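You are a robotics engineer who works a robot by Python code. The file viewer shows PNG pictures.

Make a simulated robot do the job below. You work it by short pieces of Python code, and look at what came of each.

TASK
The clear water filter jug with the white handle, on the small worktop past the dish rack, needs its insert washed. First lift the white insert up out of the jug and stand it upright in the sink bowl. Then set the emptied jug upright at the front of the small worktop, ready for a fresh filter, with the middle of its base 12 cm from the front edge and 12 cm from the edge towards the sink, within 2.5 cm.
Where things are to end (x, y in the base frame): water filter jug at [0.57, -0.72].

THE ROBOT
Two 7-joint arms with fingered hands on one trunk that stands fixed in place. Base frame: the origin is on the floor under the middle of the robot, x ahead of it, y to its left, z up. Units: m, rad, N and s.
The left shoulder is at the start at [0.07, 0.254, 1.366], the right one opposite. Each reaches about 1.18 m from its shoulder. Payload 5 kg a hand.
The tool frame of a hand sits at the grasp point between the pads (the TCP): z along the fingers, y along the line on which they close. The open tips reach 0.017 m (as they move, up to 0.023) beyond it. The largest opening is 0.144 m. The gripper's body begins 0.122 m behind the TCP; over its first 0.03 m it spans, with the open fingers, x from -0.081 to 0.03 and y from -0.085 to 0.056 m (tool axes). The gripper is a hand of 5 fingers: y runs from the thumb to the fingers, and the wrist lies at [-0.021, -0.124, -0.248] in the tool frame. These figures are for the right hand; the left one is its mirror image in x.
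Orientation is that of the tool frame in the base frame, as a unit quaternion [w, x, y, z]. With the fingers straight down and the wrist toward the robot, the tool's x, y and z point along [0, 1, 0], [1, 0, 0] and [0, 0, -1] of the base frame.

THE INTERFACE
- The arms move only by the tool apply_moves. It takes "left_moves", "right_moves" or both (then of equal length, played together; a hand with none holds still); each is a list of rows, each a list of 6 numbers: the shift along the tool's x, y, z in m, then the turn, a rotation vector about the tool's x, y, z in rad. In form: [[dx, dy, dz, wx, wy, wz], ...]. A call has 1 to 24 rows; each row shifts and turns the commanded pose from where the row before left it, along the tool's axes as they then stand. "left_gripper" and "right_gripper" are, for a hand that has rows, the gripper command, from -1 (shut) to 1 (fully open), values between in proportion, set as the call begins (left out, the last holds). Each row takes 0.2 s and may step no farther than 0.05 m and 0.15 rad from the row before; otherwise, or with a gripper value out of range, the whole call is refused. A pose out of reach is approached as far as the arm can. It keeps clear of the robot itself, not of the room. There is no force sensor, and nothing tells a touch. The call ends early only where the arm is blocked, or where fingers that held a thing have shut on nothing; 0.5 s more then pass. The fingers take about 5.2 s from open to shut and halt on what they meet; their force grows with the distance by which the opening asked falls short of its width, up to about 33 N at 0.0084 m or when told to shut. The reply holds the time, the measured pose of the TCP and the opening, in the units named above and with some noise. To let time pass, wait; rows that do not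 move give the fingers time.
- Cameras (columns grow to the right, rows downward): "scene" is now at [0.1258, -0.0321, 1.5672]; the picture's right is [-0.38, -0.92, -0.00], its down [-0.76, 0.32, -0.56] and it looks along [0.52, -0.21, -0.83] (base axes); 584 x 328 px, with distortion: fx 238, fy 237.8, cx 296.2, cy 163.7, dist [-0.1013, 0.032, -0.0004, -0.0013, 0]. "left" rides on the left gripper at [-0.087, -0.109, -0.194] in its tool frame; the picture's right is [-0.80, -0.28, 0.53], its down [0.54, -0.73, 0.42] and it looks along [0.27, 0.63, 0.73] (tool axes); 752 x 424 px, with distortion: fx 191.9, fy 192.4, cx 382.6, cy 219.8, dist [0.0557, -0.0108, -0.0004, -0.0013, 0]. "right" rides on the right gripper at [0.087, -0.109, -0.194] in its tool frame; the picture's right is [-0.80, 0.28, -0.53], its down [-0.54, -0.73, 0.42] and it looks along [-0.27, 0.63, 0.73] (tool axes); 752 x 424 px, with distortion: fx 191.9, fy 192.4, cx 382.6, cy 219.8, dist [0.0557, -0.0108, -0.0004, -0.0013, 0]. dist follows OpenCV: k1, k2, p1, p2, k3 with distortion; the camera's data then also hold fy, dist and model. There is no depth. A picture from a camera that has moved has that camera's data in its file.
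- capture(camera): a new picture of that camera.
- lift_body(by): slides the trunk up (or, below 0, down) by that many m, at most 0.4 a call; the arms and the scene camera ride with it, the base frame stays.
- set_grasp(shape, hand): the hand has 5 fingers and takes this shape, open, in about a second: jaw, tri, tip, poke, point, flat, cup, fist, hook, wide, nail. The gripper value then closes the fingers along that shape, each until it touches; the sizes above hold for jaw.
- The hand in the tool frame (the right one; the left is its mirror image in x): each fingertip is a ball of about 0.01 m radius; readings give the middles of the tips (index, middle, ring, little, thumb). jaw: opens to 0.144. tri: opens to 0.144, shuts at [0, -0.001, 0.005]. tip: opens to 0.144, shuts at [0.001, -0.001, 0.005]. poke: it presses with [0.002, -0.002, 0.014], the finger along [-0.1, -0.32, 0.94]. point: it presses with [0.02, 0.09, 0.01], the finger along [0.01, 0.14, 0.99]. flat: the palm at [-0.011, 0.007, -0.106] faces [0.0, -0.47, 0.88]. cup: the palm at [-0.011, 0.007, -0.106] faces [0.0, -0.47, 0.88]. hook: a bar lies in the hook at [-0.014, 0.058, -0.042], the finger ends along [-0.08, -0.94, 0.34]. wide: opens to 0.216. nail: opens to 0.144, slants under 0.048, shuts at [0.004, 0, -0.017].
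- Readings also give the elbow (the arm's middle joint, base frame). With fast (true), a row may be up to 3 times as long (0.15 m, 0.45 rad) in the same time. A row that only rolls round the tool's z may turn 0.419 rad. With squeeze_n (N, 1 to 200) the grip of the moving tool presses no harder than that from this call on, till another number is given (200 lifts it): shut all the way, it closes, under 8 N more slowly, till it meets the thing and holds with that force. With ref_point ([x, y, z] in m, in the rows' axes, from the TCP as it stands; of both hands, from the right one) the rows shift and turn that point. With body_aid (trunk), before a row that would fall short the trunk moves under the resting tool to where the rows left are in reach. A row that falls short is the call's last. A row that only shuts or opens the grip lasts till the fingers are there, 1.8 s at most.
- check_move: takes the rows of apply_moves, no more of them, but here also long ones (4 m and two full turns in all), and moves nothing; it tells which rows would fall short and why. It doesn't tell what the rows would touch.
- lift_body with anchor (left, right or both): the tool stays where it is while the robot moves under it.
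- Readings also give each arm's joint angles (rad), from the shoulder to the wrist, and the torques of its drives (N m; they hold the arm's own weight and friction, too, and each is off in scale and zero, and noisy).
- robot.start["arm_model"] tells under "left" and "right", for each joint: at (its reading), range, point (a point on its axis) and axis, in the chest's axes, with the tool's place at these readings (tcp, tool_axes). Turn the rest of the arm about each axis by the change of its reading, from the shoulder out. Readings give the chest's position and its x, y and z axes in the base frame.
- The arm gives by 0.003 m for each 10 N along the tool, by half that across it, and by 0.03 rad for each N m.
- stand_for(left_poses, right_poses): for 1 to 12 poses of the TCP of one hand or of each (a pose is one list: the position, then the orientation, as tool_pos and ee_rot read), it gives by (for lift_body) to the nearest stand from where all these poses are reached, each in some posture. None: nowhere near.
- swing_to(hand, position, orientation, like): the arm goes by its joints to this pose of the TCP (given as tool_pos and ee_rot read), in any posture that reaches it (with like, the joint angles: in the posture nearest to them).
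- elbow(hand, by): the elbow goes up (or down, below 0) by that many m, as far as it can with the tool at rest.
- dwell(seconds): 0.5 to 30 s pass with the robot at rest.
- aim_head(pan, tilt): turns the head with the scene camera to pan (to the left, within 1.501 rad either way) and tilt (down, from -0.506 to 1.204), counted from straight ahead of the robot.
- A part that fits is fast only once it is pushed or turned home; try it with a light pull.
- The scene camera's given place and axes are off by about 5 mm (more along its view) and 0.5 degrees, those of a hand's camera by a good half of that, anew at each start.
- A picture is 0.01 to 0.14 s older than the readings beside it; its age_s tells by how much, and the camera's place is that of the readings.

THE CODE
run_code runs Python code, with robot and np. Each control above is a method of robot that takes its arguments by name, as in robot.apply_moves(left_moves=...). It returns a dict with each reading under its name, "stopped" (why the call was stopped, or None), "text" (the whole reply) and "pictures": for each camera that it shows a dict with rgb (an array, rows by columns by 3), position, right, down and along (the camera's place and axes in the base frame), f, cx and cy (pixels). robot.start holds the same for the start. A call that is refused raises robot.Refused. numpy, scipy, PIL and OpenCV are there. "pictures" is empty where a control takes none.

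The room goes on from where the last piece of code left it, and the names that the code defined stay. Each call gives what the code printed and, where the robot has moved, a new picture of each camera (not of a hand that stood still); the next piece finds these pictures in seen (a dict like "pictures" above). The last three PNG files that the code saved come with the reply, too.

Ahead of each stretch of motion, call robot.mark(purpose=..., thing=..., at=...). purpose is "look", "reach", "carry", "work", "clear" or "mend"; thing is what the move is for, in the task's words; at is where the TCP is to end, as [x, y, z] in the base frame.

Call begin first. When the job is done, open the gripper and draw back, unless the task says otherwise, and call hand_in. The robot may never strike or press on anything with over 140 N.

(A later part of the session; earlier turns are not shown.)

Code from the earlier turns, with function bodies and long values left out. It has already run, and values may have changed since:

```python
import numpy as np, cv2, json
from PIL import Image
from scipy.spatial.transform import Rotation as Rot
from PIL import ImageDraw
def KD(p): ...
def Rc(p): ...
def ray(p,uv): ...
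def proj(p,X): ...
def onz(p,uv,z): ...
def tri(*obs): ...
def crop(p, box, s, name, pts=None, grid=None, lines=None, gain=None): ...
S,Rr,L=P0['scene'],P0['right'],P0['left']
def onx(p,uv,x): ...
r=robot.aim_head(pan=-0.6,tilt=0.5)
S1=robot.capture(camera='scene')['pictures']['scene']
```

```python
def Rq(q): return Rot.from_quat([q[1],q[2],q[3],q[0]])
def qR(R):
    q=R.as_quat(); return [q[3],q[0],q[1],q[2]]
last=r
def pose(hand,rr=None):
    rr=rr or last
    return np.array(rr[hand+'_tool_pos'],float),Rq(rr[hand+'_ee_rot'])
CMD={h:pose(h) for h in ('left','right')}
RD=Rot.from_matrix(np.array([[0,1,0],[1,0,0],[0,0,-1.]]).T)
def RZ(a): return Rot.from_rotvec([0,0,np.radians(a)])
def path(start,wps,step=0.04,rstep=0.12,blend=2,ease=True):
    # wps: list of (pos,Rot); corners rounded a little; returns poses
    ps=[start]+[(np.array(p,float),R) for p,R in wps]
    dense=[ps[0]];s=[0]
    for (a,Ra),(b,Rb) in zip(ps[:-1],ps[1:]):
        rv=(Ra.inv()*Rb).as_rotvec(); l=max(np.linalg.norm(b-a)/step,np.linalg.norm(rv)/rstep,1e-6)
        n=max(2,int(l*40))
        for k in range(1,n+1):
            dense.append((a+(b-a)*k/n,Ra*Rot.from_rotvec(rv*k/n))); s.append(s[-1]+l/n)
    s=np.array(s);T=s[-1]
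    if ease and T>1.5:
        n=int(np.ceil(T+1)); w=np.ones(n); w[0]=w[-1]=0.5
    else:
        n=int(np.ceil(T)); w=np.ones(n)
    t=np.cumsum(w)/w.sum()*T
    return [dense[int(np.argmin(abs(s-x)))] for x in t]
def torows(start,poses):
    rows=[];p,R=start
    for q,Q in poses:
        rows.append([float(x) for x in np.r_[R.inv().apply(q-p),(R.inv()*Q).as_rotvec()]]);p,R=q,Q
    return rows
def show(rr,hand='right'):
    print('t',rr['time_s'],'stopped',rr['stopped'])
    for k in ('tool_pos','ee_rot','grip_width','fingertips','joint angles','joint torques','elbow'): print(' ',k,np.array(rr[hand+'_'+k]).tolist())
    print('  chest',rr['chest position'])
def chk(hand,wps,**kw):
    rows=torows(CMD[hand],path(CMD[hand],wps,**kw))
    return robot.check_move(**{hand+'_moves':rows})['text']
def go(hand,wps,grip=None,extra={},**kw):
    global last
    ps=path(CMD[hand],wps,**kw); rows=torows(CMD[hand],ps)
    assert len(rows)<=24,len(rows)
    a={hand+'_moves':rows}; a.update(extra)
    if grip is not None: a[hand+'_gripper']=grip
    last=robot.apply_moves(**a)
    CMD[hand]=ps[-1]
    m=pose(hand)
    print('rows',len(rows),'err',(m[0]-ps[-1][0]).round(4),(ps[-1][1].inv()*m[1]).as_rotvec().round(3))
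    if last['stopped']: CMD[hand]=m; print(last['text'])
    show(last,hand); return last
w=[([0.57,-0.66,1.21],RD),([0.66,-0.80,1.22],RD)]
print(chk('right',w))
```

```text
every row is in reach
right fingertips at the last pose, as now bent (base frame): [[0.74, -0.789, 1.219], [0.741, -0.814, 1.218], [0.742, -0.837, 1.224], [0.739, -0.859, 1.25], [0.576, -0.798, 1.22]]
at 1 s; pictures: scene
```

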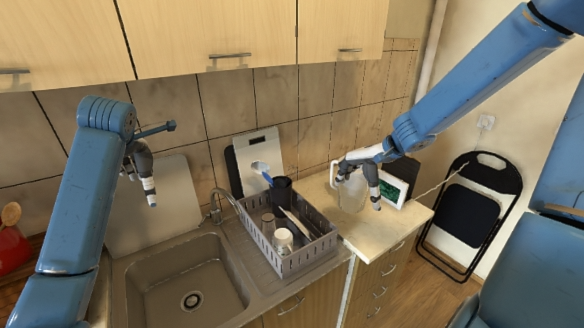

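```python
robot.mark(purpose="reach",thing="white insert",at=[0.66,-0.80,1.22])
r=go('right',w)
S2=robot.capture(camera='scene')['pictures']['scene']; R2=robot.capture(camera='right')['pictures']['right']
crop(S2,(310,130,410,230),10,'a.png',grid=10)
crop(R2,(280,180,440,320),7,'b.png',grid=10)
```

```text
rows 8 err [-0.0018  0.003   0.0038] [-0.004 -0.001 -0.001]
t 4.2 stopped None
  tool_pos [0.6582, -0.797, 1.2238]
  ee_rot [0.002, 0.707, 0.708, 0.001]
  grip_width 0.1437
  fingertips [[0.0096, 0.0814, 0.0053], [-0.0157, 0.0817, 0.0064], [-0.0392, 0.0832, -0.0001], [-0.0613, 0.0802, -0.0274], [-0.0005, -0.0833, 0.0027]]
  joint angles [-0.351, 2.407, -0.555, 1.421, 0.257, 0.576, 2.042]
  joint torques [24.42, 35.84, 6.61, -13.14, 0.85, -0.66, -0.04]
  elbow [0.2135, -0.5829, 1.6715]
  chest [0.0069, -0.0043, 1.3652]
at 4 s; pictures: scene, right, a.png, b.png
```

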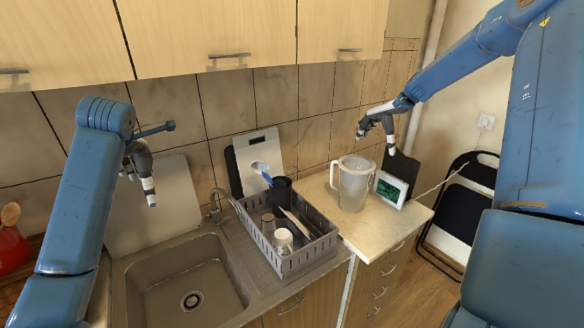

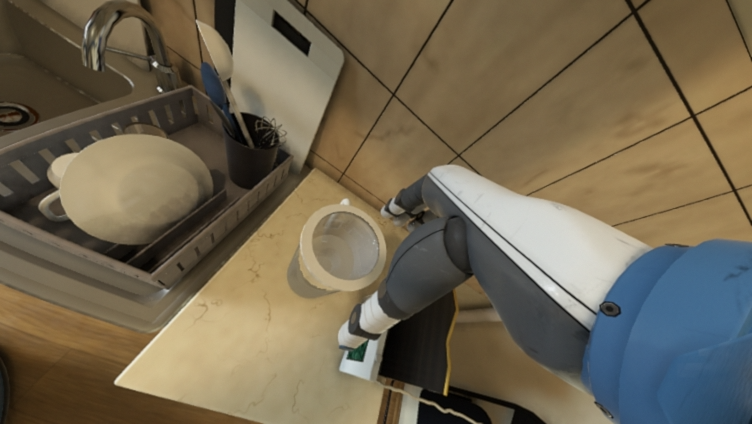

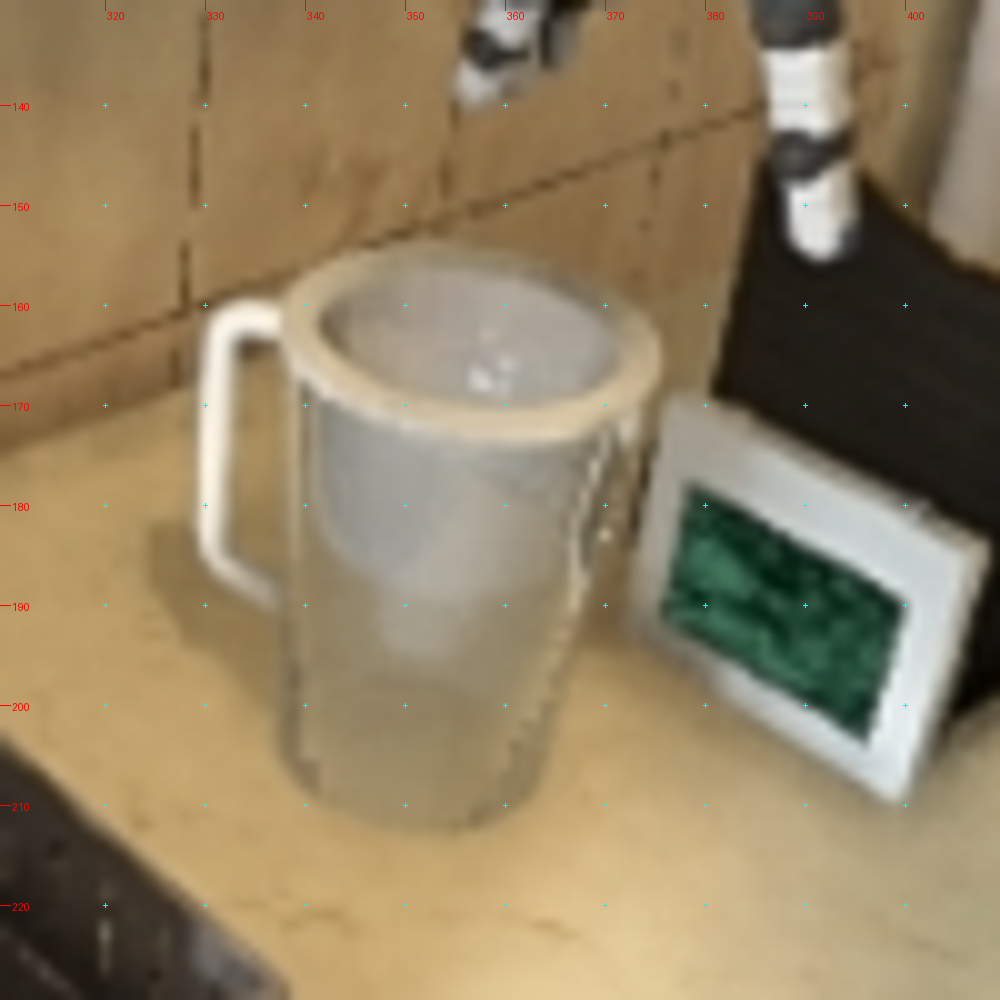

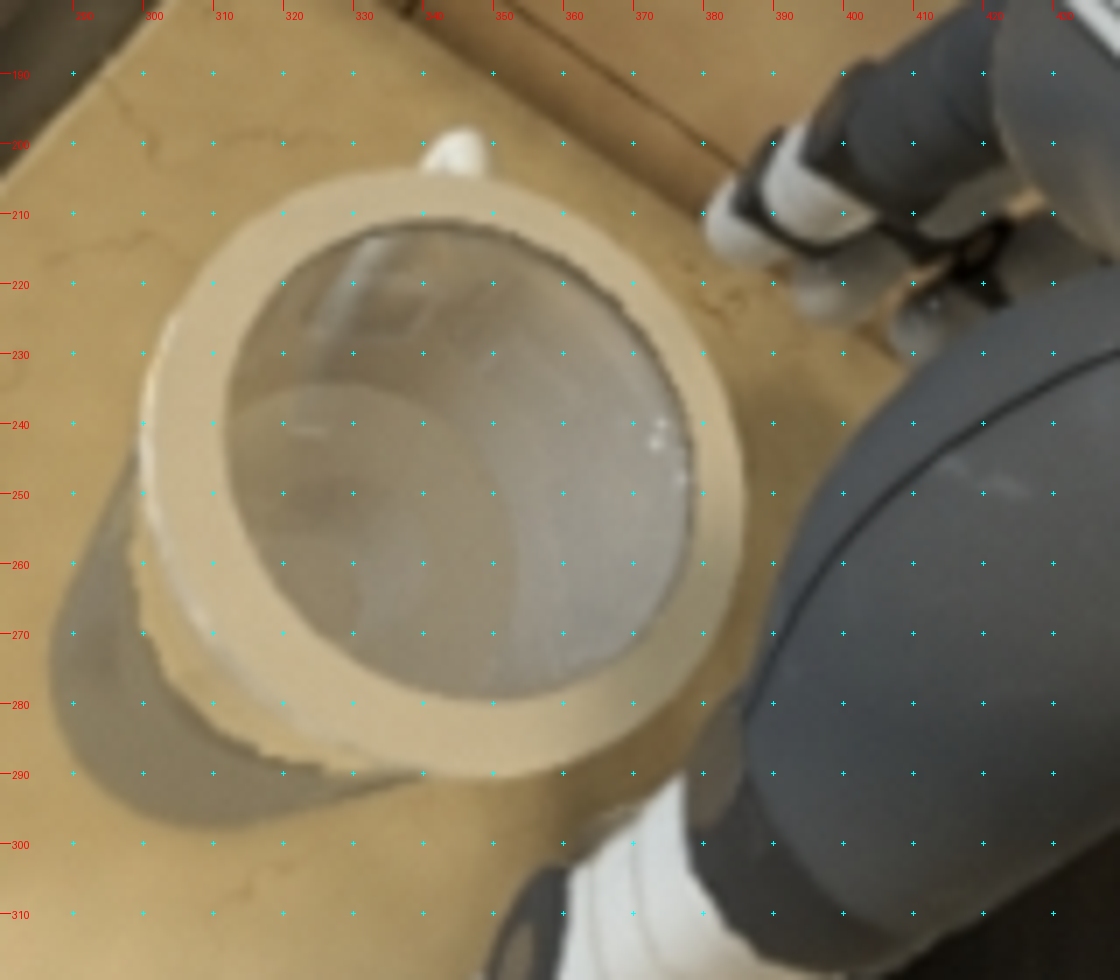

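```python
def avg(cam,n=8):
    ps=[robot.capture(camera=cam)['pictures'][cam] for i in range(n)]
    p=dict(ps[0]); p['f32']=np.mean([q['rgb'].astype(float) for q in ps],0); p['rgb']=p['f32'].round().astype(np.uint8)
    for k in ('position','right','down','along'): p[k]=np.mean([q[k] for q in ps],0)
    return p
S2=avg('scene');R2=avg('right')
def c2(box,s,pts): return [(x/s+box[0]-0.5,y/s+box[1]-0.5) for x,y in pts]
Rin=c2((280,180),7,[(430,218),(520,235),(620,297),(680,390),(695,500),(660,620),(580,683),(490,702),(380,678),(290,605),(235,500),(225,420),(250,315),(330,240)])
Rout=c2((280,180),7,[(400,167),(520,183),(630,245),(710,345),(745,490),(720,610),(640,715),(490,779),(370,762),(300,183),(220,243),(180,310)])
Sin=c2((310,130),10,[(320,320),(350,282),(430,266),(530,280),(600,315),(621,352),(590,392),(510,407),(420,395),(350,360)])
Sout=c2((310,130),10,[(280,320),(310,272),(430,241),(550,262),(630,302),(662,355),(630,410)])
from scipy.optimize import least_squares
def fitc(P):
    P=np.array(P)[:,:2]
    f=least_squares(lambda x:np.linalg.norm(P-x[:2],axis=1)-x[2],np.r_[P.mean(0),0.06]);return f.x.round(4),round(float(f.fun.std()),4)
for z in (1.08,1.09,1.10,1.11):
    print(z,[fitc([onz(p,u,z) for u in U]) for p,U in ((R2,Rin),(S2,Sin),(R2,Rout),(S2,Sout))])
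crop(S2,(320,145,390,220),14,'a.png',gain=(70,1.6))
crop(R2,(280,190,400,305),9,'b.png',gain=(70,1.8))
crop(R2,(100,150,400,424),4,'c.png',grid=20)
```

```text
1.08 [(array([ 0.7377, -0.7832,  0.0718]), 0.0006), (array([ 0.771 , -0.8336,  0.0682]), 0.0009), (array([ 0.7381, -0.7829,  0.0898]), 0.0014), (array([ 0.7728, -0.8356,  0.0893]), 0.0019)]
1.09 [(array([ 0.732 , -0.781 ,  0.0697]), 0.0006), (array([ 0.759 , -0.8189,  0.0669]), 0.0009), (array([ 0.7325, -0.7807,  0.0871]), 0.0014), (array([ 0.7608, -0.8208,  0.0876]), 0.0018)]
1.1 [(array([ 0.7264, -0.7788,  0.0676]), 0.0006), (array([ 0.7469, -0.8042,  0.0656]), 0.0009), (array([ 0.7268, -0.7785,  0.0845]), 0.0013), (array([ 0.7487, -0.8061,  0.0859]), 0.0018)]
1.11 [(array([ 0.7207, -0.7766,  0.0654]), 0.0006), (array([ 0.7349, -0.7895,  0.0643]), 0.0009), (array([ 0.7211, -0.7763,  0.0818]), 0.0013), (array([ 0.7366, -0.7913,  0.0842]), 0.0017)]
at 4 s; pictures: a.png, b.png, c.png
```

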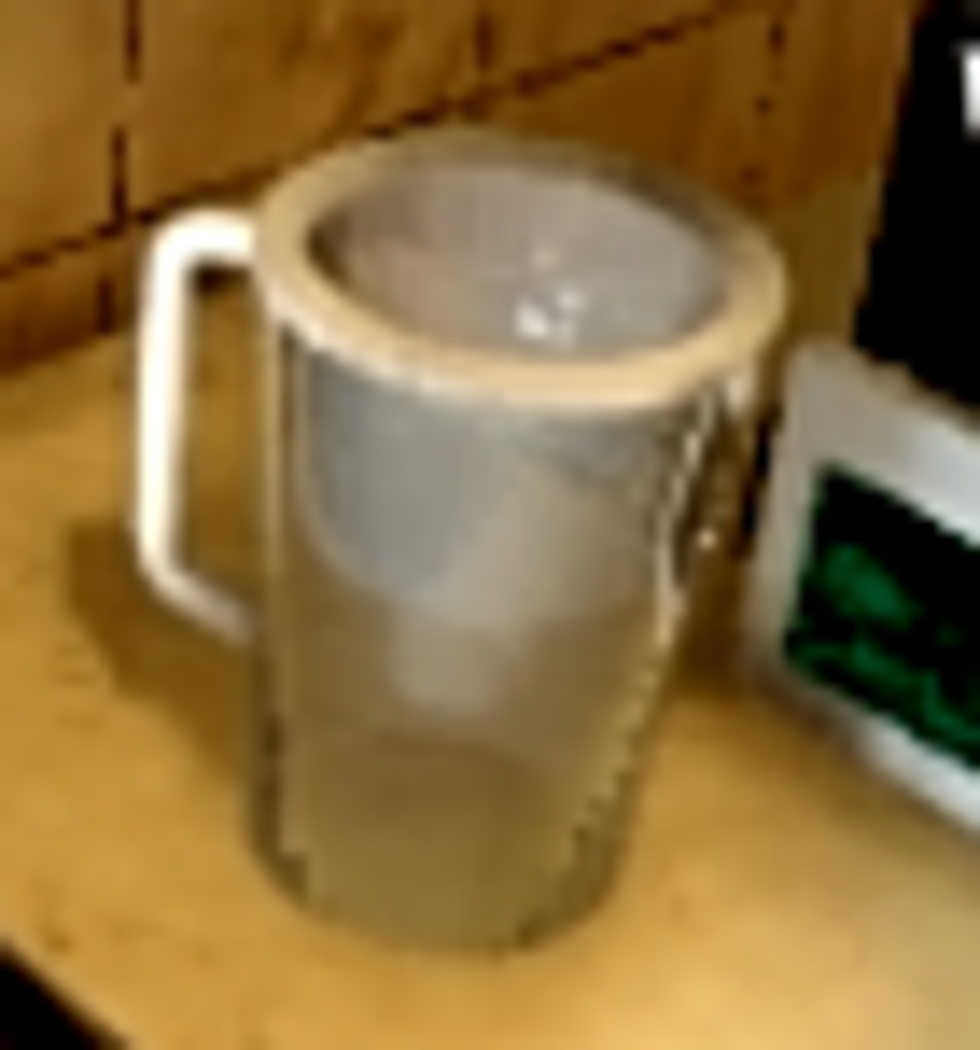

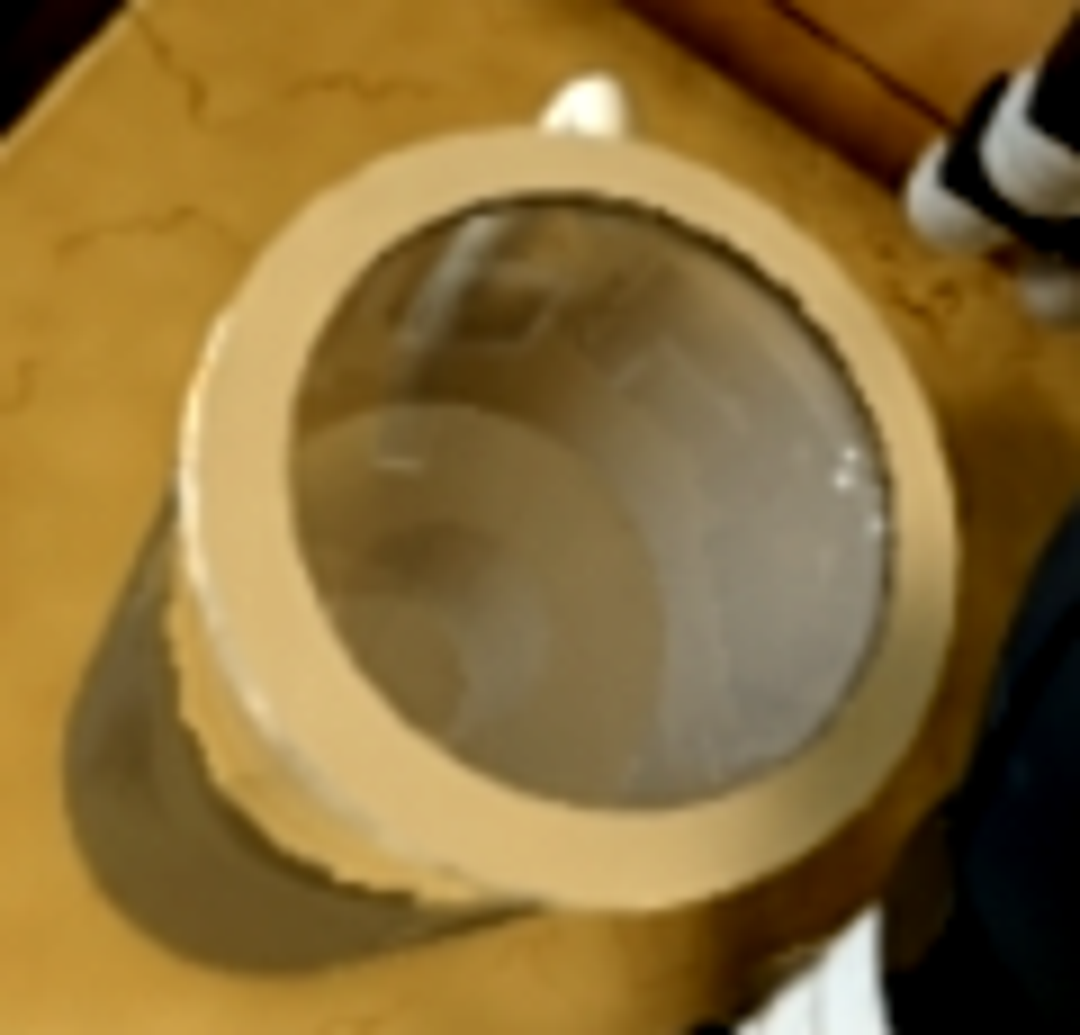

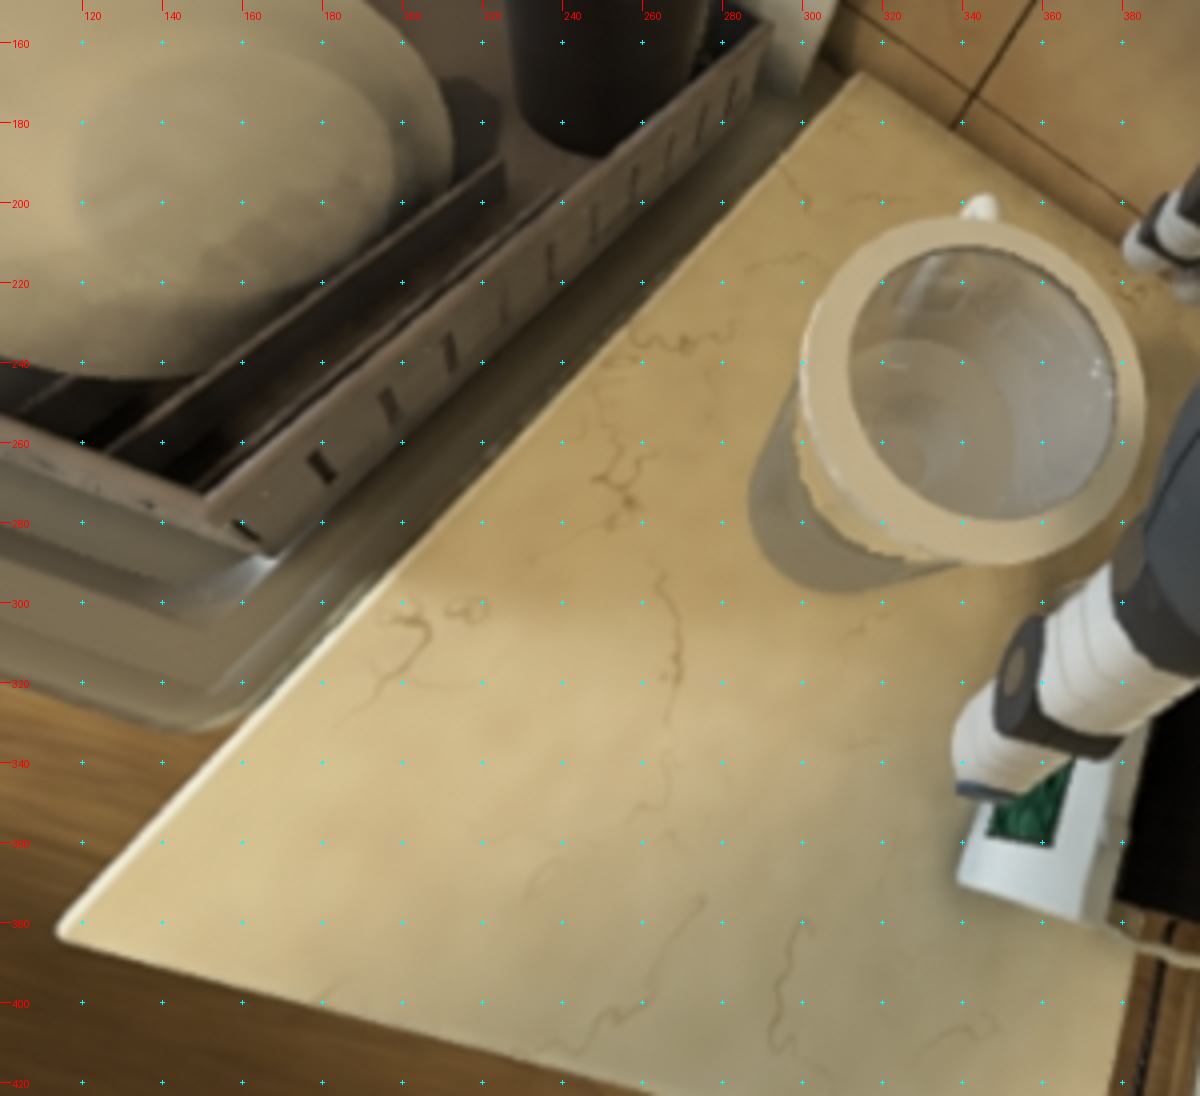

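```python
L2=avg('left',4)
crop(R2,(0,0,260,200),5,'a.png',grid=10)
crop(R2,(250,0,490,200),5,'b.png',grid=10)
crop(S2,(170,100,390,328),6,'c.png',grid=10)
```

```text
at 4 s; pictures: a.png, b.png, c.png
```

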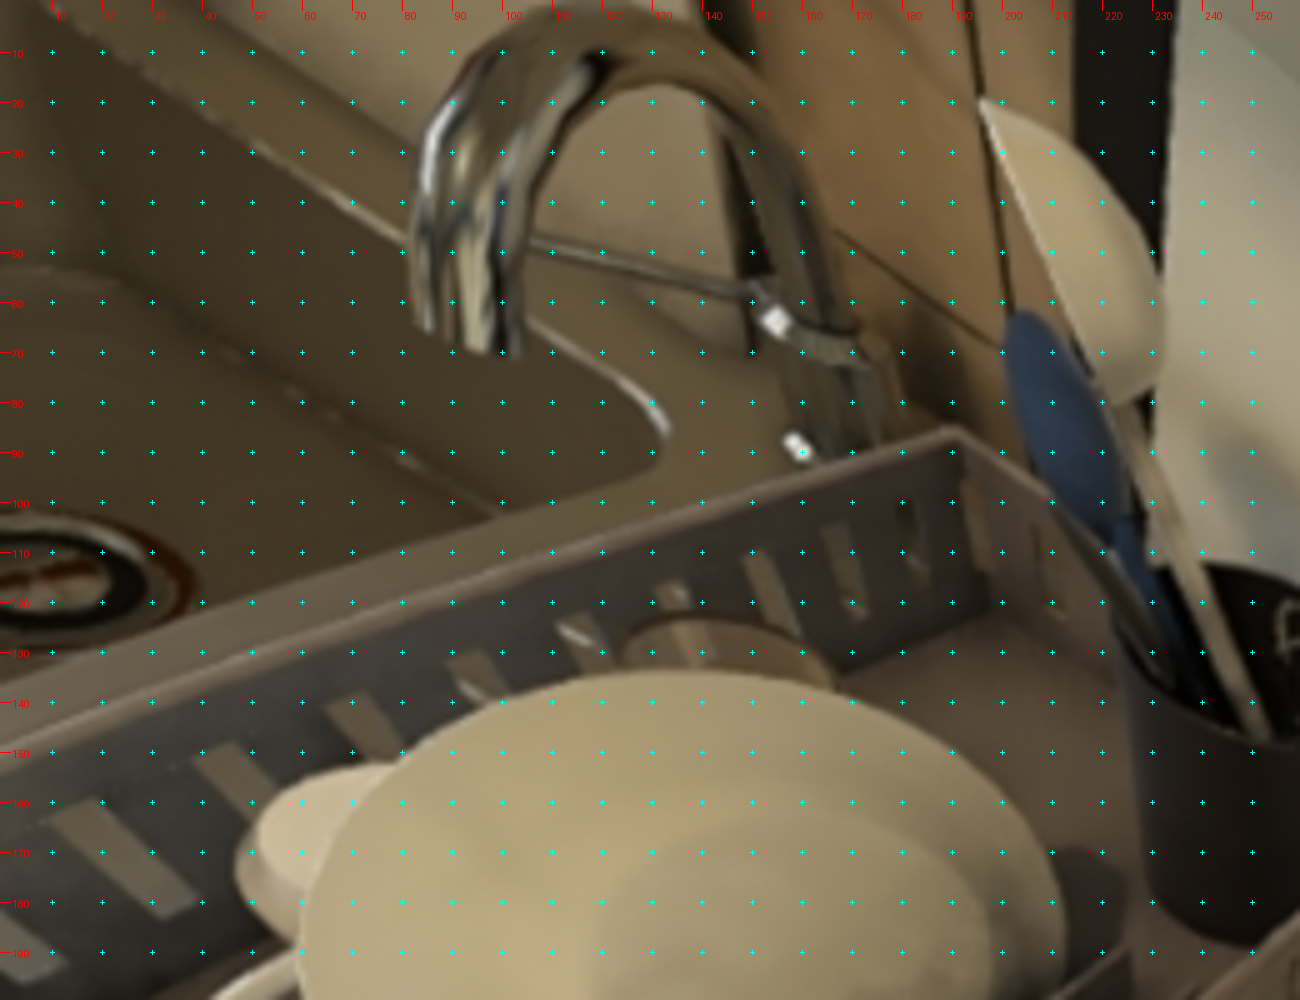

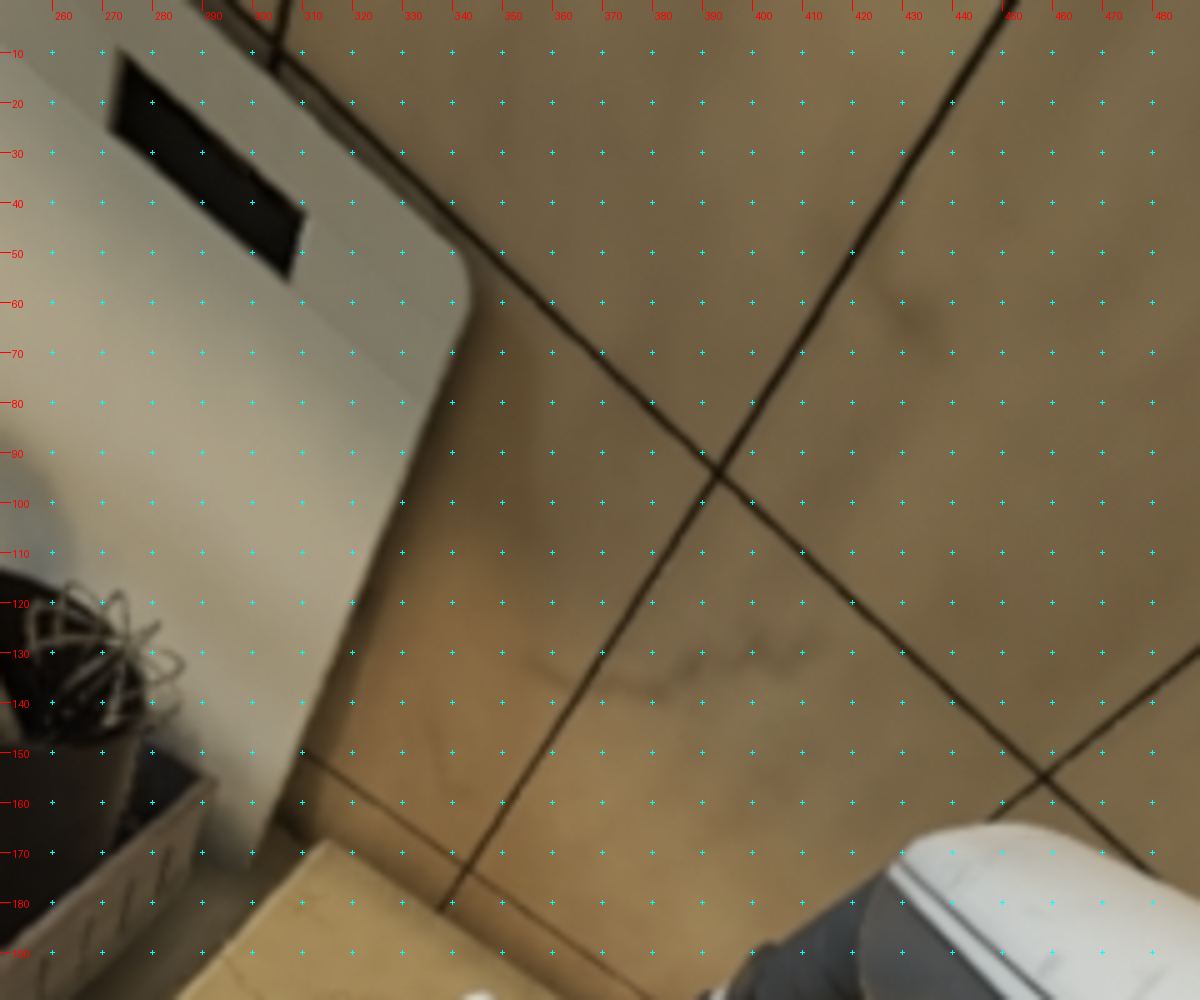

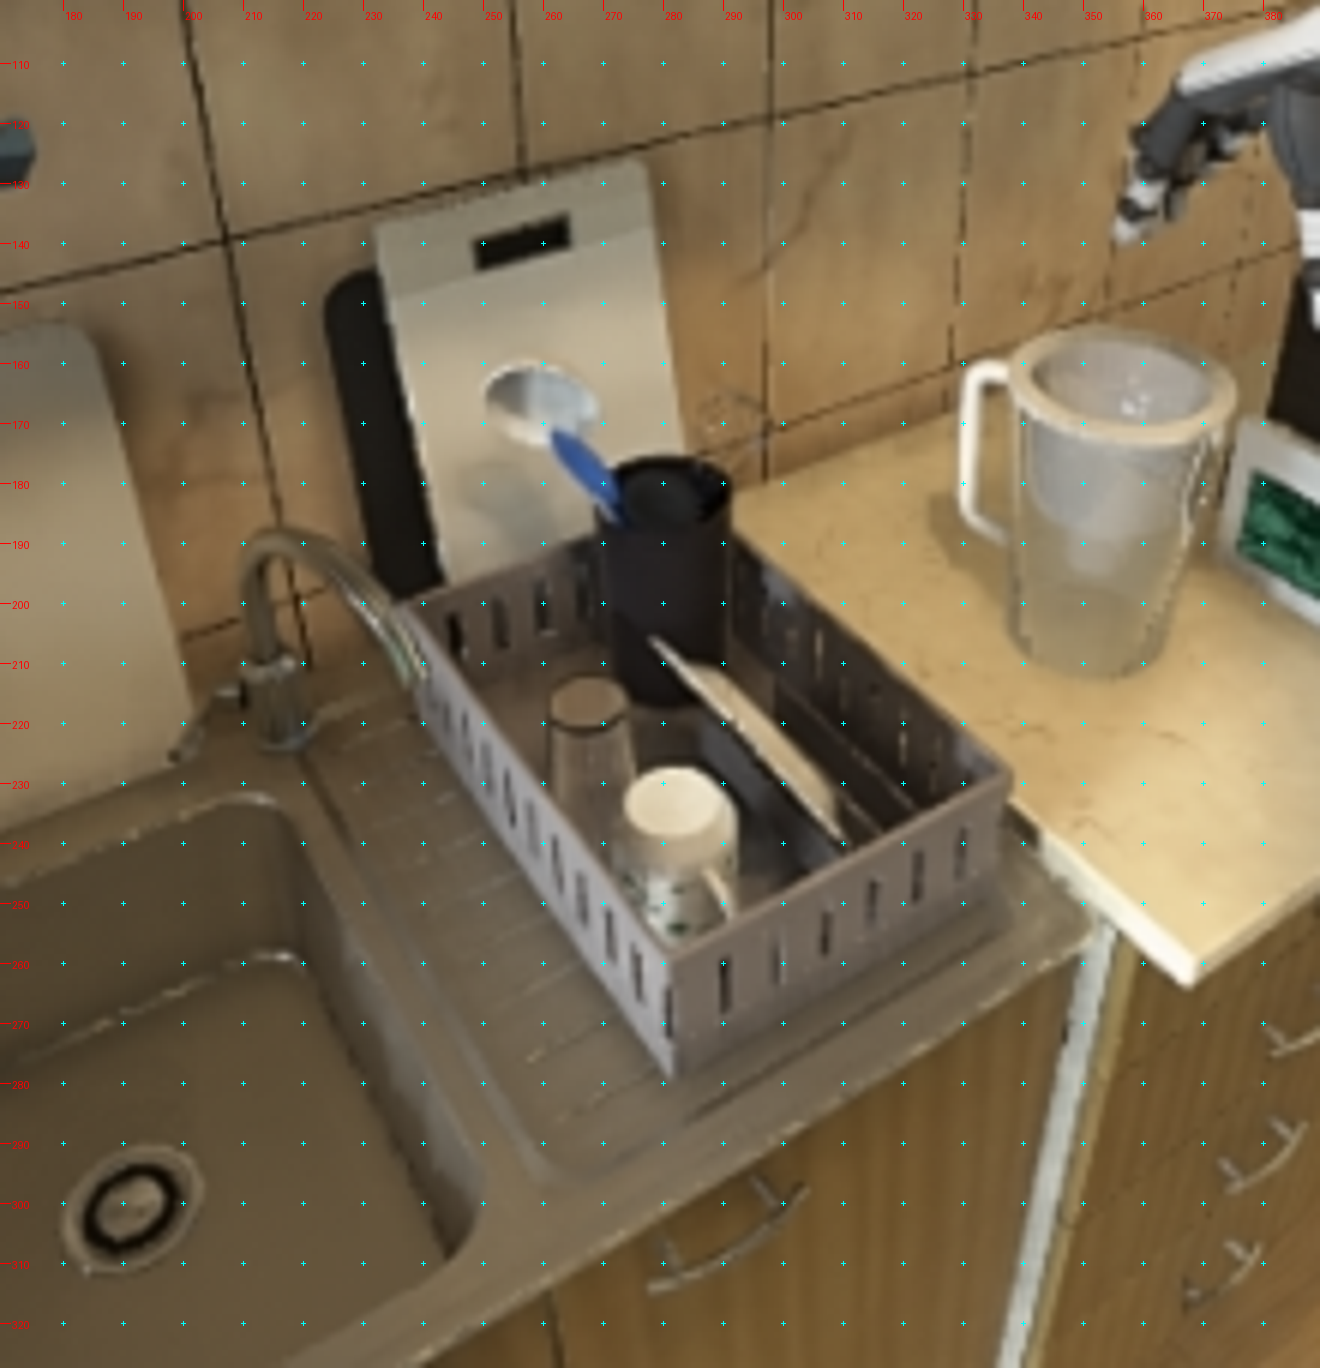

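```python
crop(L2,(330,0,630,200),4,'a.png',grid=10)
crop(Rr,(380,30,600,220),5,'b.png',grid=10)
crop(S2,(350,170,450,275),10,'c.png',grid=10)
```

```text
at 4 s; pictures: a.png, b.png, c.png
```

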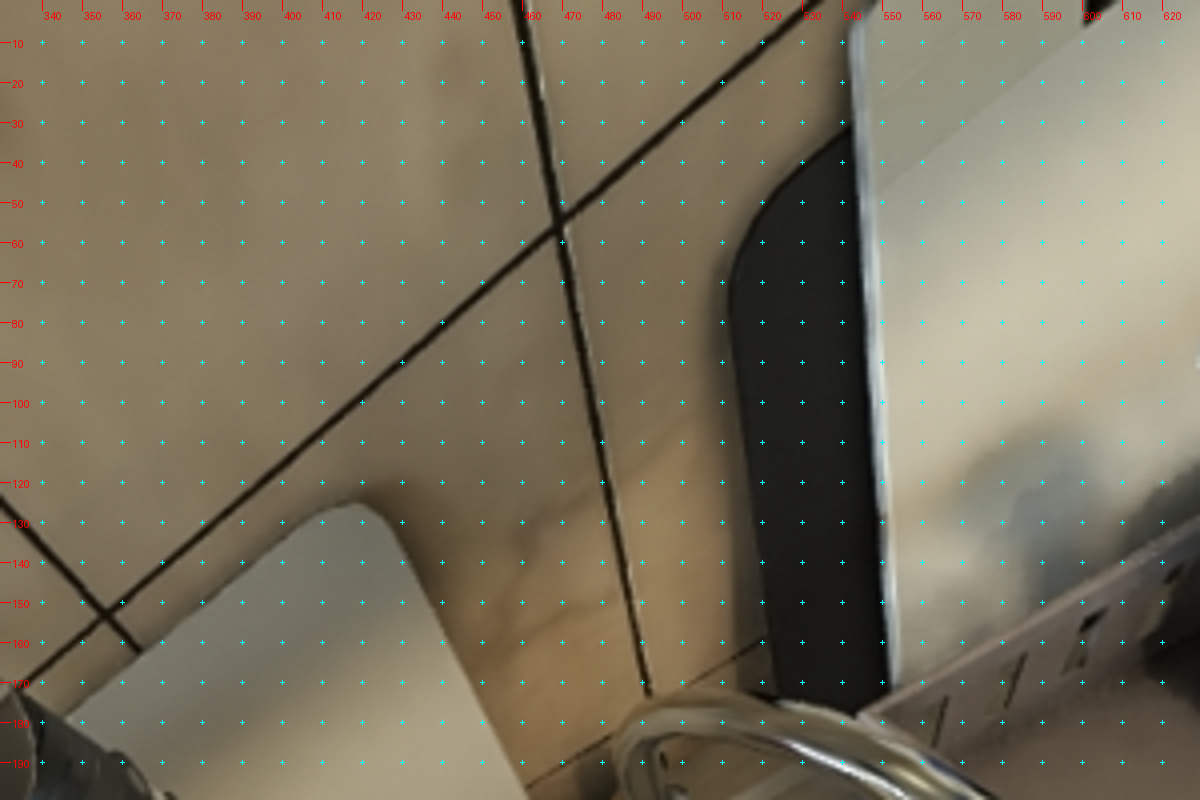

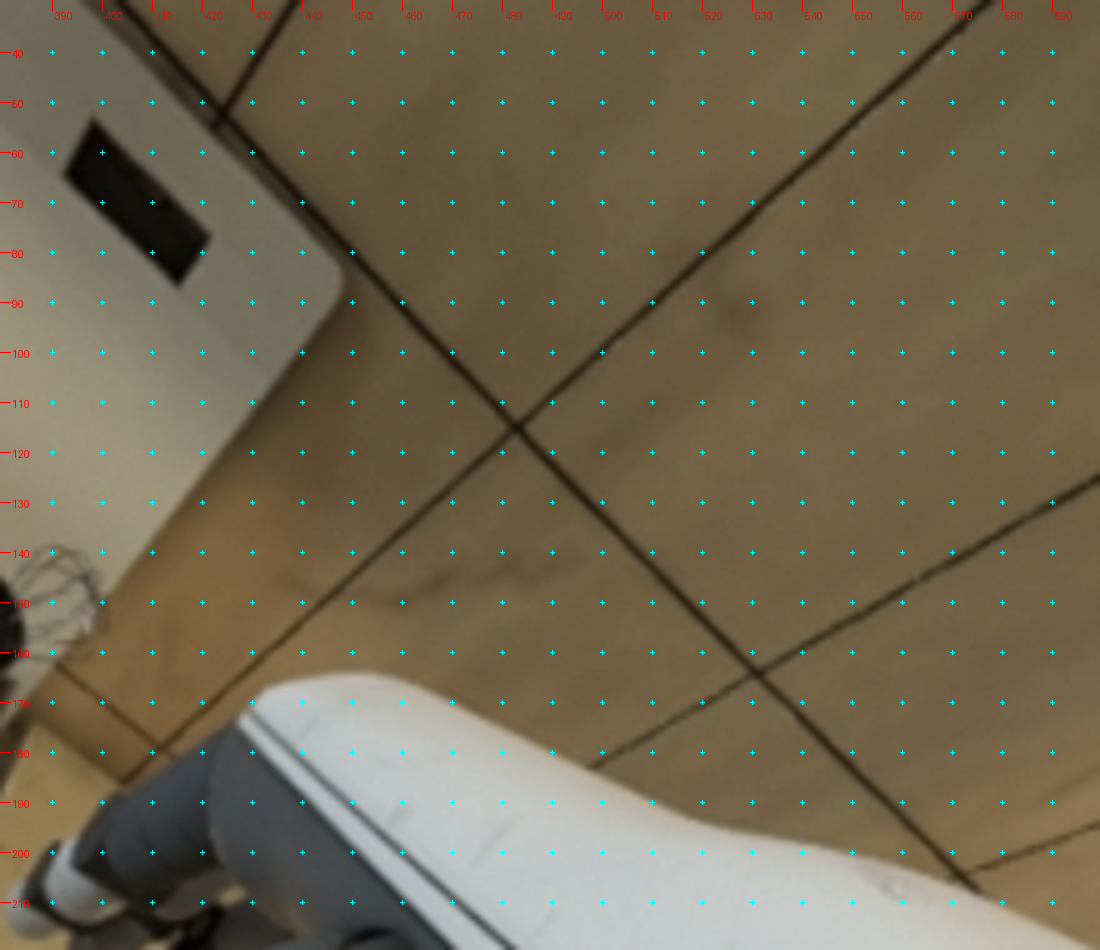

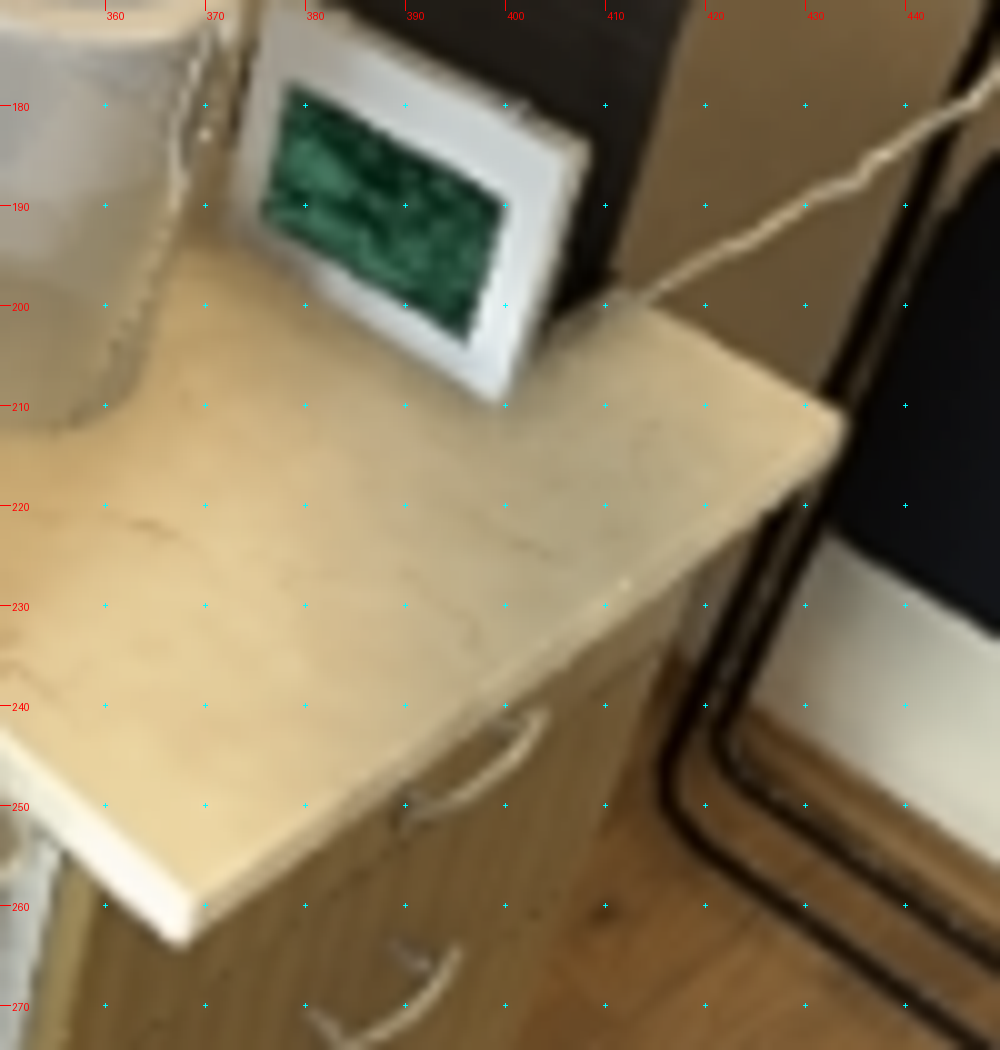

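```python
V={'S':('scene',S),'S2':('scene',S2),'Rr':('right',Rr),'R2':('right',R2),'L':('left',L2)}
OB={
't1':{'S2':(207.3,139.3),'L':(469,56)},
't2':{'S2':(256.3,128.5),'Rr':(424,52.3),'R2':(304.8,9.3)},
't3':{'S2':(297.8,119.3),'Rr':(483,115),'R2':(393.3,94.3)},
't4':{'S2':(331.2,112),'Rr':(531,164.3),'R2':(458.3,155)},
'b3':{'S2':(297.2,171),'Rr':(412,179.2),'R2':(343,173.8),'S':(348.3,48.8)},
'disp':{'S2':(256.6,139.7),'Rr':(407.1,69.9),'R2':(290.9,33.3)},
'dispBL':{'S2':(249,144.6),'Rr':(392.2,64.3),'R2':(271,25.5),'L':(600.5,6.5),'S':(299.8,7.8)},
'cFL':{'S':(404.5,150.3),'S2':(368.8,260),'Rr':(310.5,341),'R2':(116.5,384)},
'cFR':{'S':(489.7,117),'S2':(434.3,211.3),'Rr':(468.3,410.8)},
'cBL':{'Rr':(386.3,174),'R2':(315,167.3)},
'p1':{'S':(450,101.5),'S2':(396.2,204.2),'Rr':(442,335),'R2':(346,358.7)},
'p2':{'S':(460.3,86),'S2':(400.2,189.5),'Rr':(467.2,335),'R2':(362.5,361)},
'drain':{'S':(234,159),'S2':(191.6,301),'Rr':(160.3,134),'L':(482.5,328)},
'rBL':{'S':(281.8,70.7),'S2':(236,200.3),'Rr':(313.7,112),'R2':(190.3,85.5),'L':(545,178)},
'rFL':{'S':(319.5,132),'S2':(281.5,258.5),'Rr':(202,193.5)},
'rFR':{'S':(381,114.3),'S2':(337.5,228.3),'Rr':(332,264.5),'R2':(152,278.5)},
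'mug':{'S':(324,109.5),'S2':(282.3,233),'Rr':(276.5,182)},
}
CIRC={'in':{'R2':Rin,'S2':Sin},'out':{'R2':Rout[:7]+Rout[9:],'S2':Sout[:6]}}
def corr(p,m):
    q=dict(p);R=Rc(p); q['position']=np.array(p['position'])+R@m[:3]
    R=R@Rot.from_rotvec(m[3:]).as_matrix(); q['right'],q['down'],q['along']=R.T; return q
def BA(verbose=True):
    global M,VC,PT,FL
    cams=['scene','right','left'];vn=list(V);pn=list(OB)
    X0=[tri(*[(V[v][1],u) for v,u in OB[k].items()])[0] for k in pn]
    x0=np.r_[np.zeros(18+6*len(vn)),np.ravel(X0),0.714,-0.774,1.122,0.063,0.08]
    def un(x):
        m=dict(zip(cams,x[:18].reshape(3,6)));e=dict(zip(vn,x[18:18+6*len(vn)].reshape(-1,6)))
        return m,e,{v:corr(V[v][1],m[V[v][0]]+e[v]) for v in vn},dict(zip(pn,x[18+6*len(vn):-5].reshape(-1,3))),x[-5:]
    def f(x):
        m,e,vc,pt,c=un(x);res=[]
        for k in cams: res+=list(m[k]/(np.array([.004,.004,.006,.007,.007,.007])*(1 if k=='scene' else .6)))
        for v in vn: res+=list(e[v]/np.array([.0005]*3+[.0015]*3))
        for v in vn:
            ks=[k for k in pn if v in OB[k]]
            if ks: res+=list(((proj(vc[v],[pt[k] for k in ks])-np.array([OB[k][v] for k in ks]))/0.5).ravel())
        for k,rad in (('in',c[3]),('out',c[4])):
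            for v,U in CIRC[k].items():
                for u in U: res.append((np.linalg.norm(onz(vc[v],u,c[2])[:2]-c[:2])-rad)/(0.002 if v[0]=='S' else 0.001))
        T=[pt[k] for k in('t1','t2','t3','t4')]
        res+=[(t[2]-T[0][2])/.001 for t in T[1:]]+[(t[0]-T[0][0])/.001 for t in T[1:]+[pt['b3']]]+[(pt['b3'][1]-pt['t3'][1])/.001]
        res+=[(pt['cFL'][2]-pt[k][2])/.001 for k in('cFR','cBL')]
        return np.array(res)
    s=least_squares(f,x0,loss='soft_l1',x_scale=0.01)
    M,e,VC,PT,FL=un(s.x)
    sd=np.sqrt(np.diag(np.linalg.inv(s.jac.T@s.jac)))
    print('cost',s.cost,len(s.fun));print({k:v.round(4) for k,v in M.items()});print('flange',FL.round(4),sd[-5:].round(4))
    if verbose:
        for k in pn: print(k,PT[k].round(4),{v:(proj(VC[v],PT[k])[0]-u).round(1).tolist() for v,u in OB[k].items()})
BA()
```

```text
cost 33.752242885030796 216
{'scene': array([ 0.0035, -0.0005, -0.0002, -0.0097,  0.0003, -0.0065]), 'right': array([ 0.0004, -0.0004, -0.0045,  0.0022,  0.0024,  0.0015]), 'left': array([-0.0001,  0.0004,  0.0032,  0.0006,  0.0003, -0.0017])}
flange [ 0.7199 -0.7757  1.114   0.0653  0.0816] [0.0031 0.0027 0.0035 0.0005 0.0007]
t1 [ 1.0461 -0.2556  1.2282] {'S2': [0.1, 0.1], 'L': [0.1, 0.1]}
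t2 [ 1.046  -0.4731  1.2277] {'S2': [0.3, -0.1], 'Rr': [-0.1, -0.2], 'R2': [0.1, -0.0]}
t3 [ 1.046  -0.6931  1.2281] {'S2': [-0.1, -0.1], 'Rr': [0.0, 0.1], 'R2': [0.0, -0.0]}
t4 [ 1.0461 -0.9121  1.2281] {'S2': [0.3, 0.0], 'Rr': [-0.0, -0.2], 'R2': [-0.0, 0.0]}
b3 [ 1.0459 -0.6932  0.929 ] {'S2': [0.0, 0.8], 'Rr': [0.2, -0.0], 'R2': [0.4, -0.4], 'S': [-0.1, 0.3]}
disp [ 1.0314 -0.4621  1.1811] {'S2': [-0.1, 0.0], 'Rr': [0.0, 0.2], 'R2': [0.0, -0.1]}
dispBL [ 1.0282 -0.4241  1.1668] {'S2': [0.3, 0.4], 'Rr': [-0.3, 0.3], 'R2': [-0.1, -0.1], 'L': [-0.2, -0.2], 'S': [0.3, 0.0]}
cFL [ 0.4515 -0.6077  0.8768] {'S': [0.1, -0.3], 'S2': [0.1, 0.1], 'Rr': [-0.1, 0.2], 'R2': [-0.0, -0.1]}
cFR [ 0.4521 -1.0771  0.8769] {'S': [-0.0, 0.7], 'S2': [-0.0, 0.4], 'Rr': [0.3, -0.2]}
cBL [ 1.0411 -0.6032  0.8767] {'Rr': [0.2, 0.0], 'R2': [-0.1, -0.0]}
p1 [ 0.5776 -0.9381  0.905 ] {'S': [-0.2, -0.0], 'S2': [0.1, -0.1], 'Rr': [-0.0, 0.2], 'R2': [0.0, -0.1]}
p2 [ 0.579  -0.9375  0.9878] {'S': [-0.3, -0.3], 'S2': [-0.3, 0.2], 'Rr': [0.0, 0.2], 'R2': [0.1, 0.1]}
drain [ 0.7733 -0.0125  0.7109] {'S': [0.6, -0.0], 'S2': [-0.3, -0.0], 'Rr': [-0.2, 0.1], 'L': [0.0, -0.3]}
rBL [ 0.9482 -0.3074  0.9651] {'S': [-0.7, 0.0], 'S2': [0.6, -0.1], 'Rr': [0.1, -0.5], 'R2': [0.2, 0.0], 'L': [0.1, 0.5]}
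rFL [ 0.5763 -0.3091  0.9695] {'S': [0.7, 0.2], 'S2': [-0.1, 0.2], 'Rr': [0.1, -0.3]}
rFR [ 0.5787 -0.558   0.9599] {'S': [0.2, 0.1], 'S2': [0.5, 0.8], 'Rr': [0.1, -0.5], 'R2': [-0.0, -0.0]}
mug [ 0.6746 -0.3719  0.9651] {'S': [-0.0, -0.5], 'S2': [-0.1, 0.1], 'Rr': [-0.1, 0.2]}
at 4 s; pictures: none, as the robot has not moved
```

```python
def circ(c,z,r,n=72):
    a=np.linspace(0,2*np.pi,n); return np.c_[c[0]+r*np.cos(a),c[1]+r*np.sin(a),np.full(n,z)]
def fitzr(obs,c,z0=1.0):
    f=lambda x:[np.linalg.norm(onz(p,u,x[0])[:2]-c)-x[1] for p,U in obs for u in U]
    s=least_squares(f,[z0,0.05]); return s.x.round(4),round(float(s.fun.std()),4)
c=FL[:2]
cupfloor=c2((280,190),9,[(305,440),(360,410),(430,400),(520,420),(600,475),(650,560),(668,650),(655,730),(630,785)])
bosstop=c2((280,190),9,[(380,535),(440,520),(500,548),(540,600),(548,650),(530,695)])
bossbot=c2((280,190),9,[(340,595),(390,592),(435,615),(460,665),(455,715)])
print('cup floor',fitzr([(VC['R2'],cupfloor)],c),'boss top',fitzr([(VC['R2'],bosstop)],c),'boss bot',fitzr([(VC['R2'],bossbot)],c))
baseR=c2((280,190),9,[(66,730),(65,800),(95,880),(160,942),(260,975),(340,962)])
baseS=c2((320,145),14,[(247,835),(275,890),(350,938),(450,956),(540,938),(600,895)])
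print('base',fitzr([(VC['R2'],baseR),(VC['S2'],baseS)],c,0.88),fitc([onz(VC['R2'],u,0.879) for u in baseR]),fitc([onz(VC['S2'],u,0.879) for u in baseS]))
cupS=c2((320,145),14,[(305,520),(340,570),(400,600),(520,628),(580,618)])
bossS=c2((320,145),14,[(392,675),(415,705),(450,715),(490,705),(512,680)])
print('cupS',fitzr([(VC['S2'],cupS)],c),'bossS',fitzr([(VC['S2'],bossS)],c))
print('handle',tri((VC['S2'],(331.7,161.7)),(VC['R2'],(345,202))))
```

```text
cup floor (array([1.0093, 0.0588]), 0.0011) boss top (array([1.0018, 0.0284]), 0.0005) boss bot (array([0.9516, 0.025 ]), 0.0009)
base (array([0.8857, 0.0629]), 0.001) (array([ 0.7207, -0.7759,  0.0629]), 0.0002) (array([ 0.7245, -0.7802,  0.0617]), 0.0009)
cupS (array([1.0123, 0.0546]), 0.0015) bossS (array([0.9515, 0.0198]), 0.0011)
handle (array([ 0.8257, -0.7348,  1.0786]), [0.0028, 0.0028])
at 4 s; pictures: none, as the robot has not moved
```

```python
model=[(1.114,0.0816),(1.108,0.0816),(1.005,0.058),(0.948,0.026),(0.879,0.063),(1.108,0.072)]
crop(VC['S2'],(320,145,390,220),14,'a.png',gain=(50,1.4),lines=[proj(VC['S2'],circ(c,z,rr)) for z,rr in model])
crop(VC['R2'],(280,190,400,305),9,'b.png',gain=(50,1.4),lines=[proj(VC['R2'],circ(c,z,rr)) for z,rr in model])
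def ortho(p,z,xr,yr,res=0.001):
    xs=np.arange(xr[1],xr[0],-res);ys=np.arange(yr[1],yr[0],-res)
    X,Y=np.meshgrid(xs,ys,indexing='ij')
    uv=proj(p,np.c_[X.ravel(),Y.ravel(),np.full(X.size,z)]).reshape(*X.shape,2).astype(np.float32)
    im=Image.fromarray(cv2.remap(p['rgb'],uv[...,0],uv[...,1],cv2.INTER_CUBIC)); d=ImageDraw.Draw(im)
    for x in np.arange(np.ceil(xr[0]*20)/20,xr[1],0.05):
        d.text((0,(xr[1]-x)/res-5),'%.2f'%x,fill='red')
        for y in np.arange(np.ceil(yr[0]*20)/20,yr[1],0.05):
            u,v=(yr[1]-y)/res,(xr[1]-x)/res; d.ellipse([u-1,v-1,u+1,v+1],fill='cyan'); d.text((u-12,0),'%.2f'%y,fill='red')
    return np.array(im)
Image.fromarray(np.vstack([np.hstack([ortho(VC[v],z,(0.48,1.02),(-0.27,0.23)) for v in ('S','Rr','L')]) for z in (0.86,0.711)])).save('c.png')
```

```text
at 4 s; pictures: a.png, b.png, c.png
```

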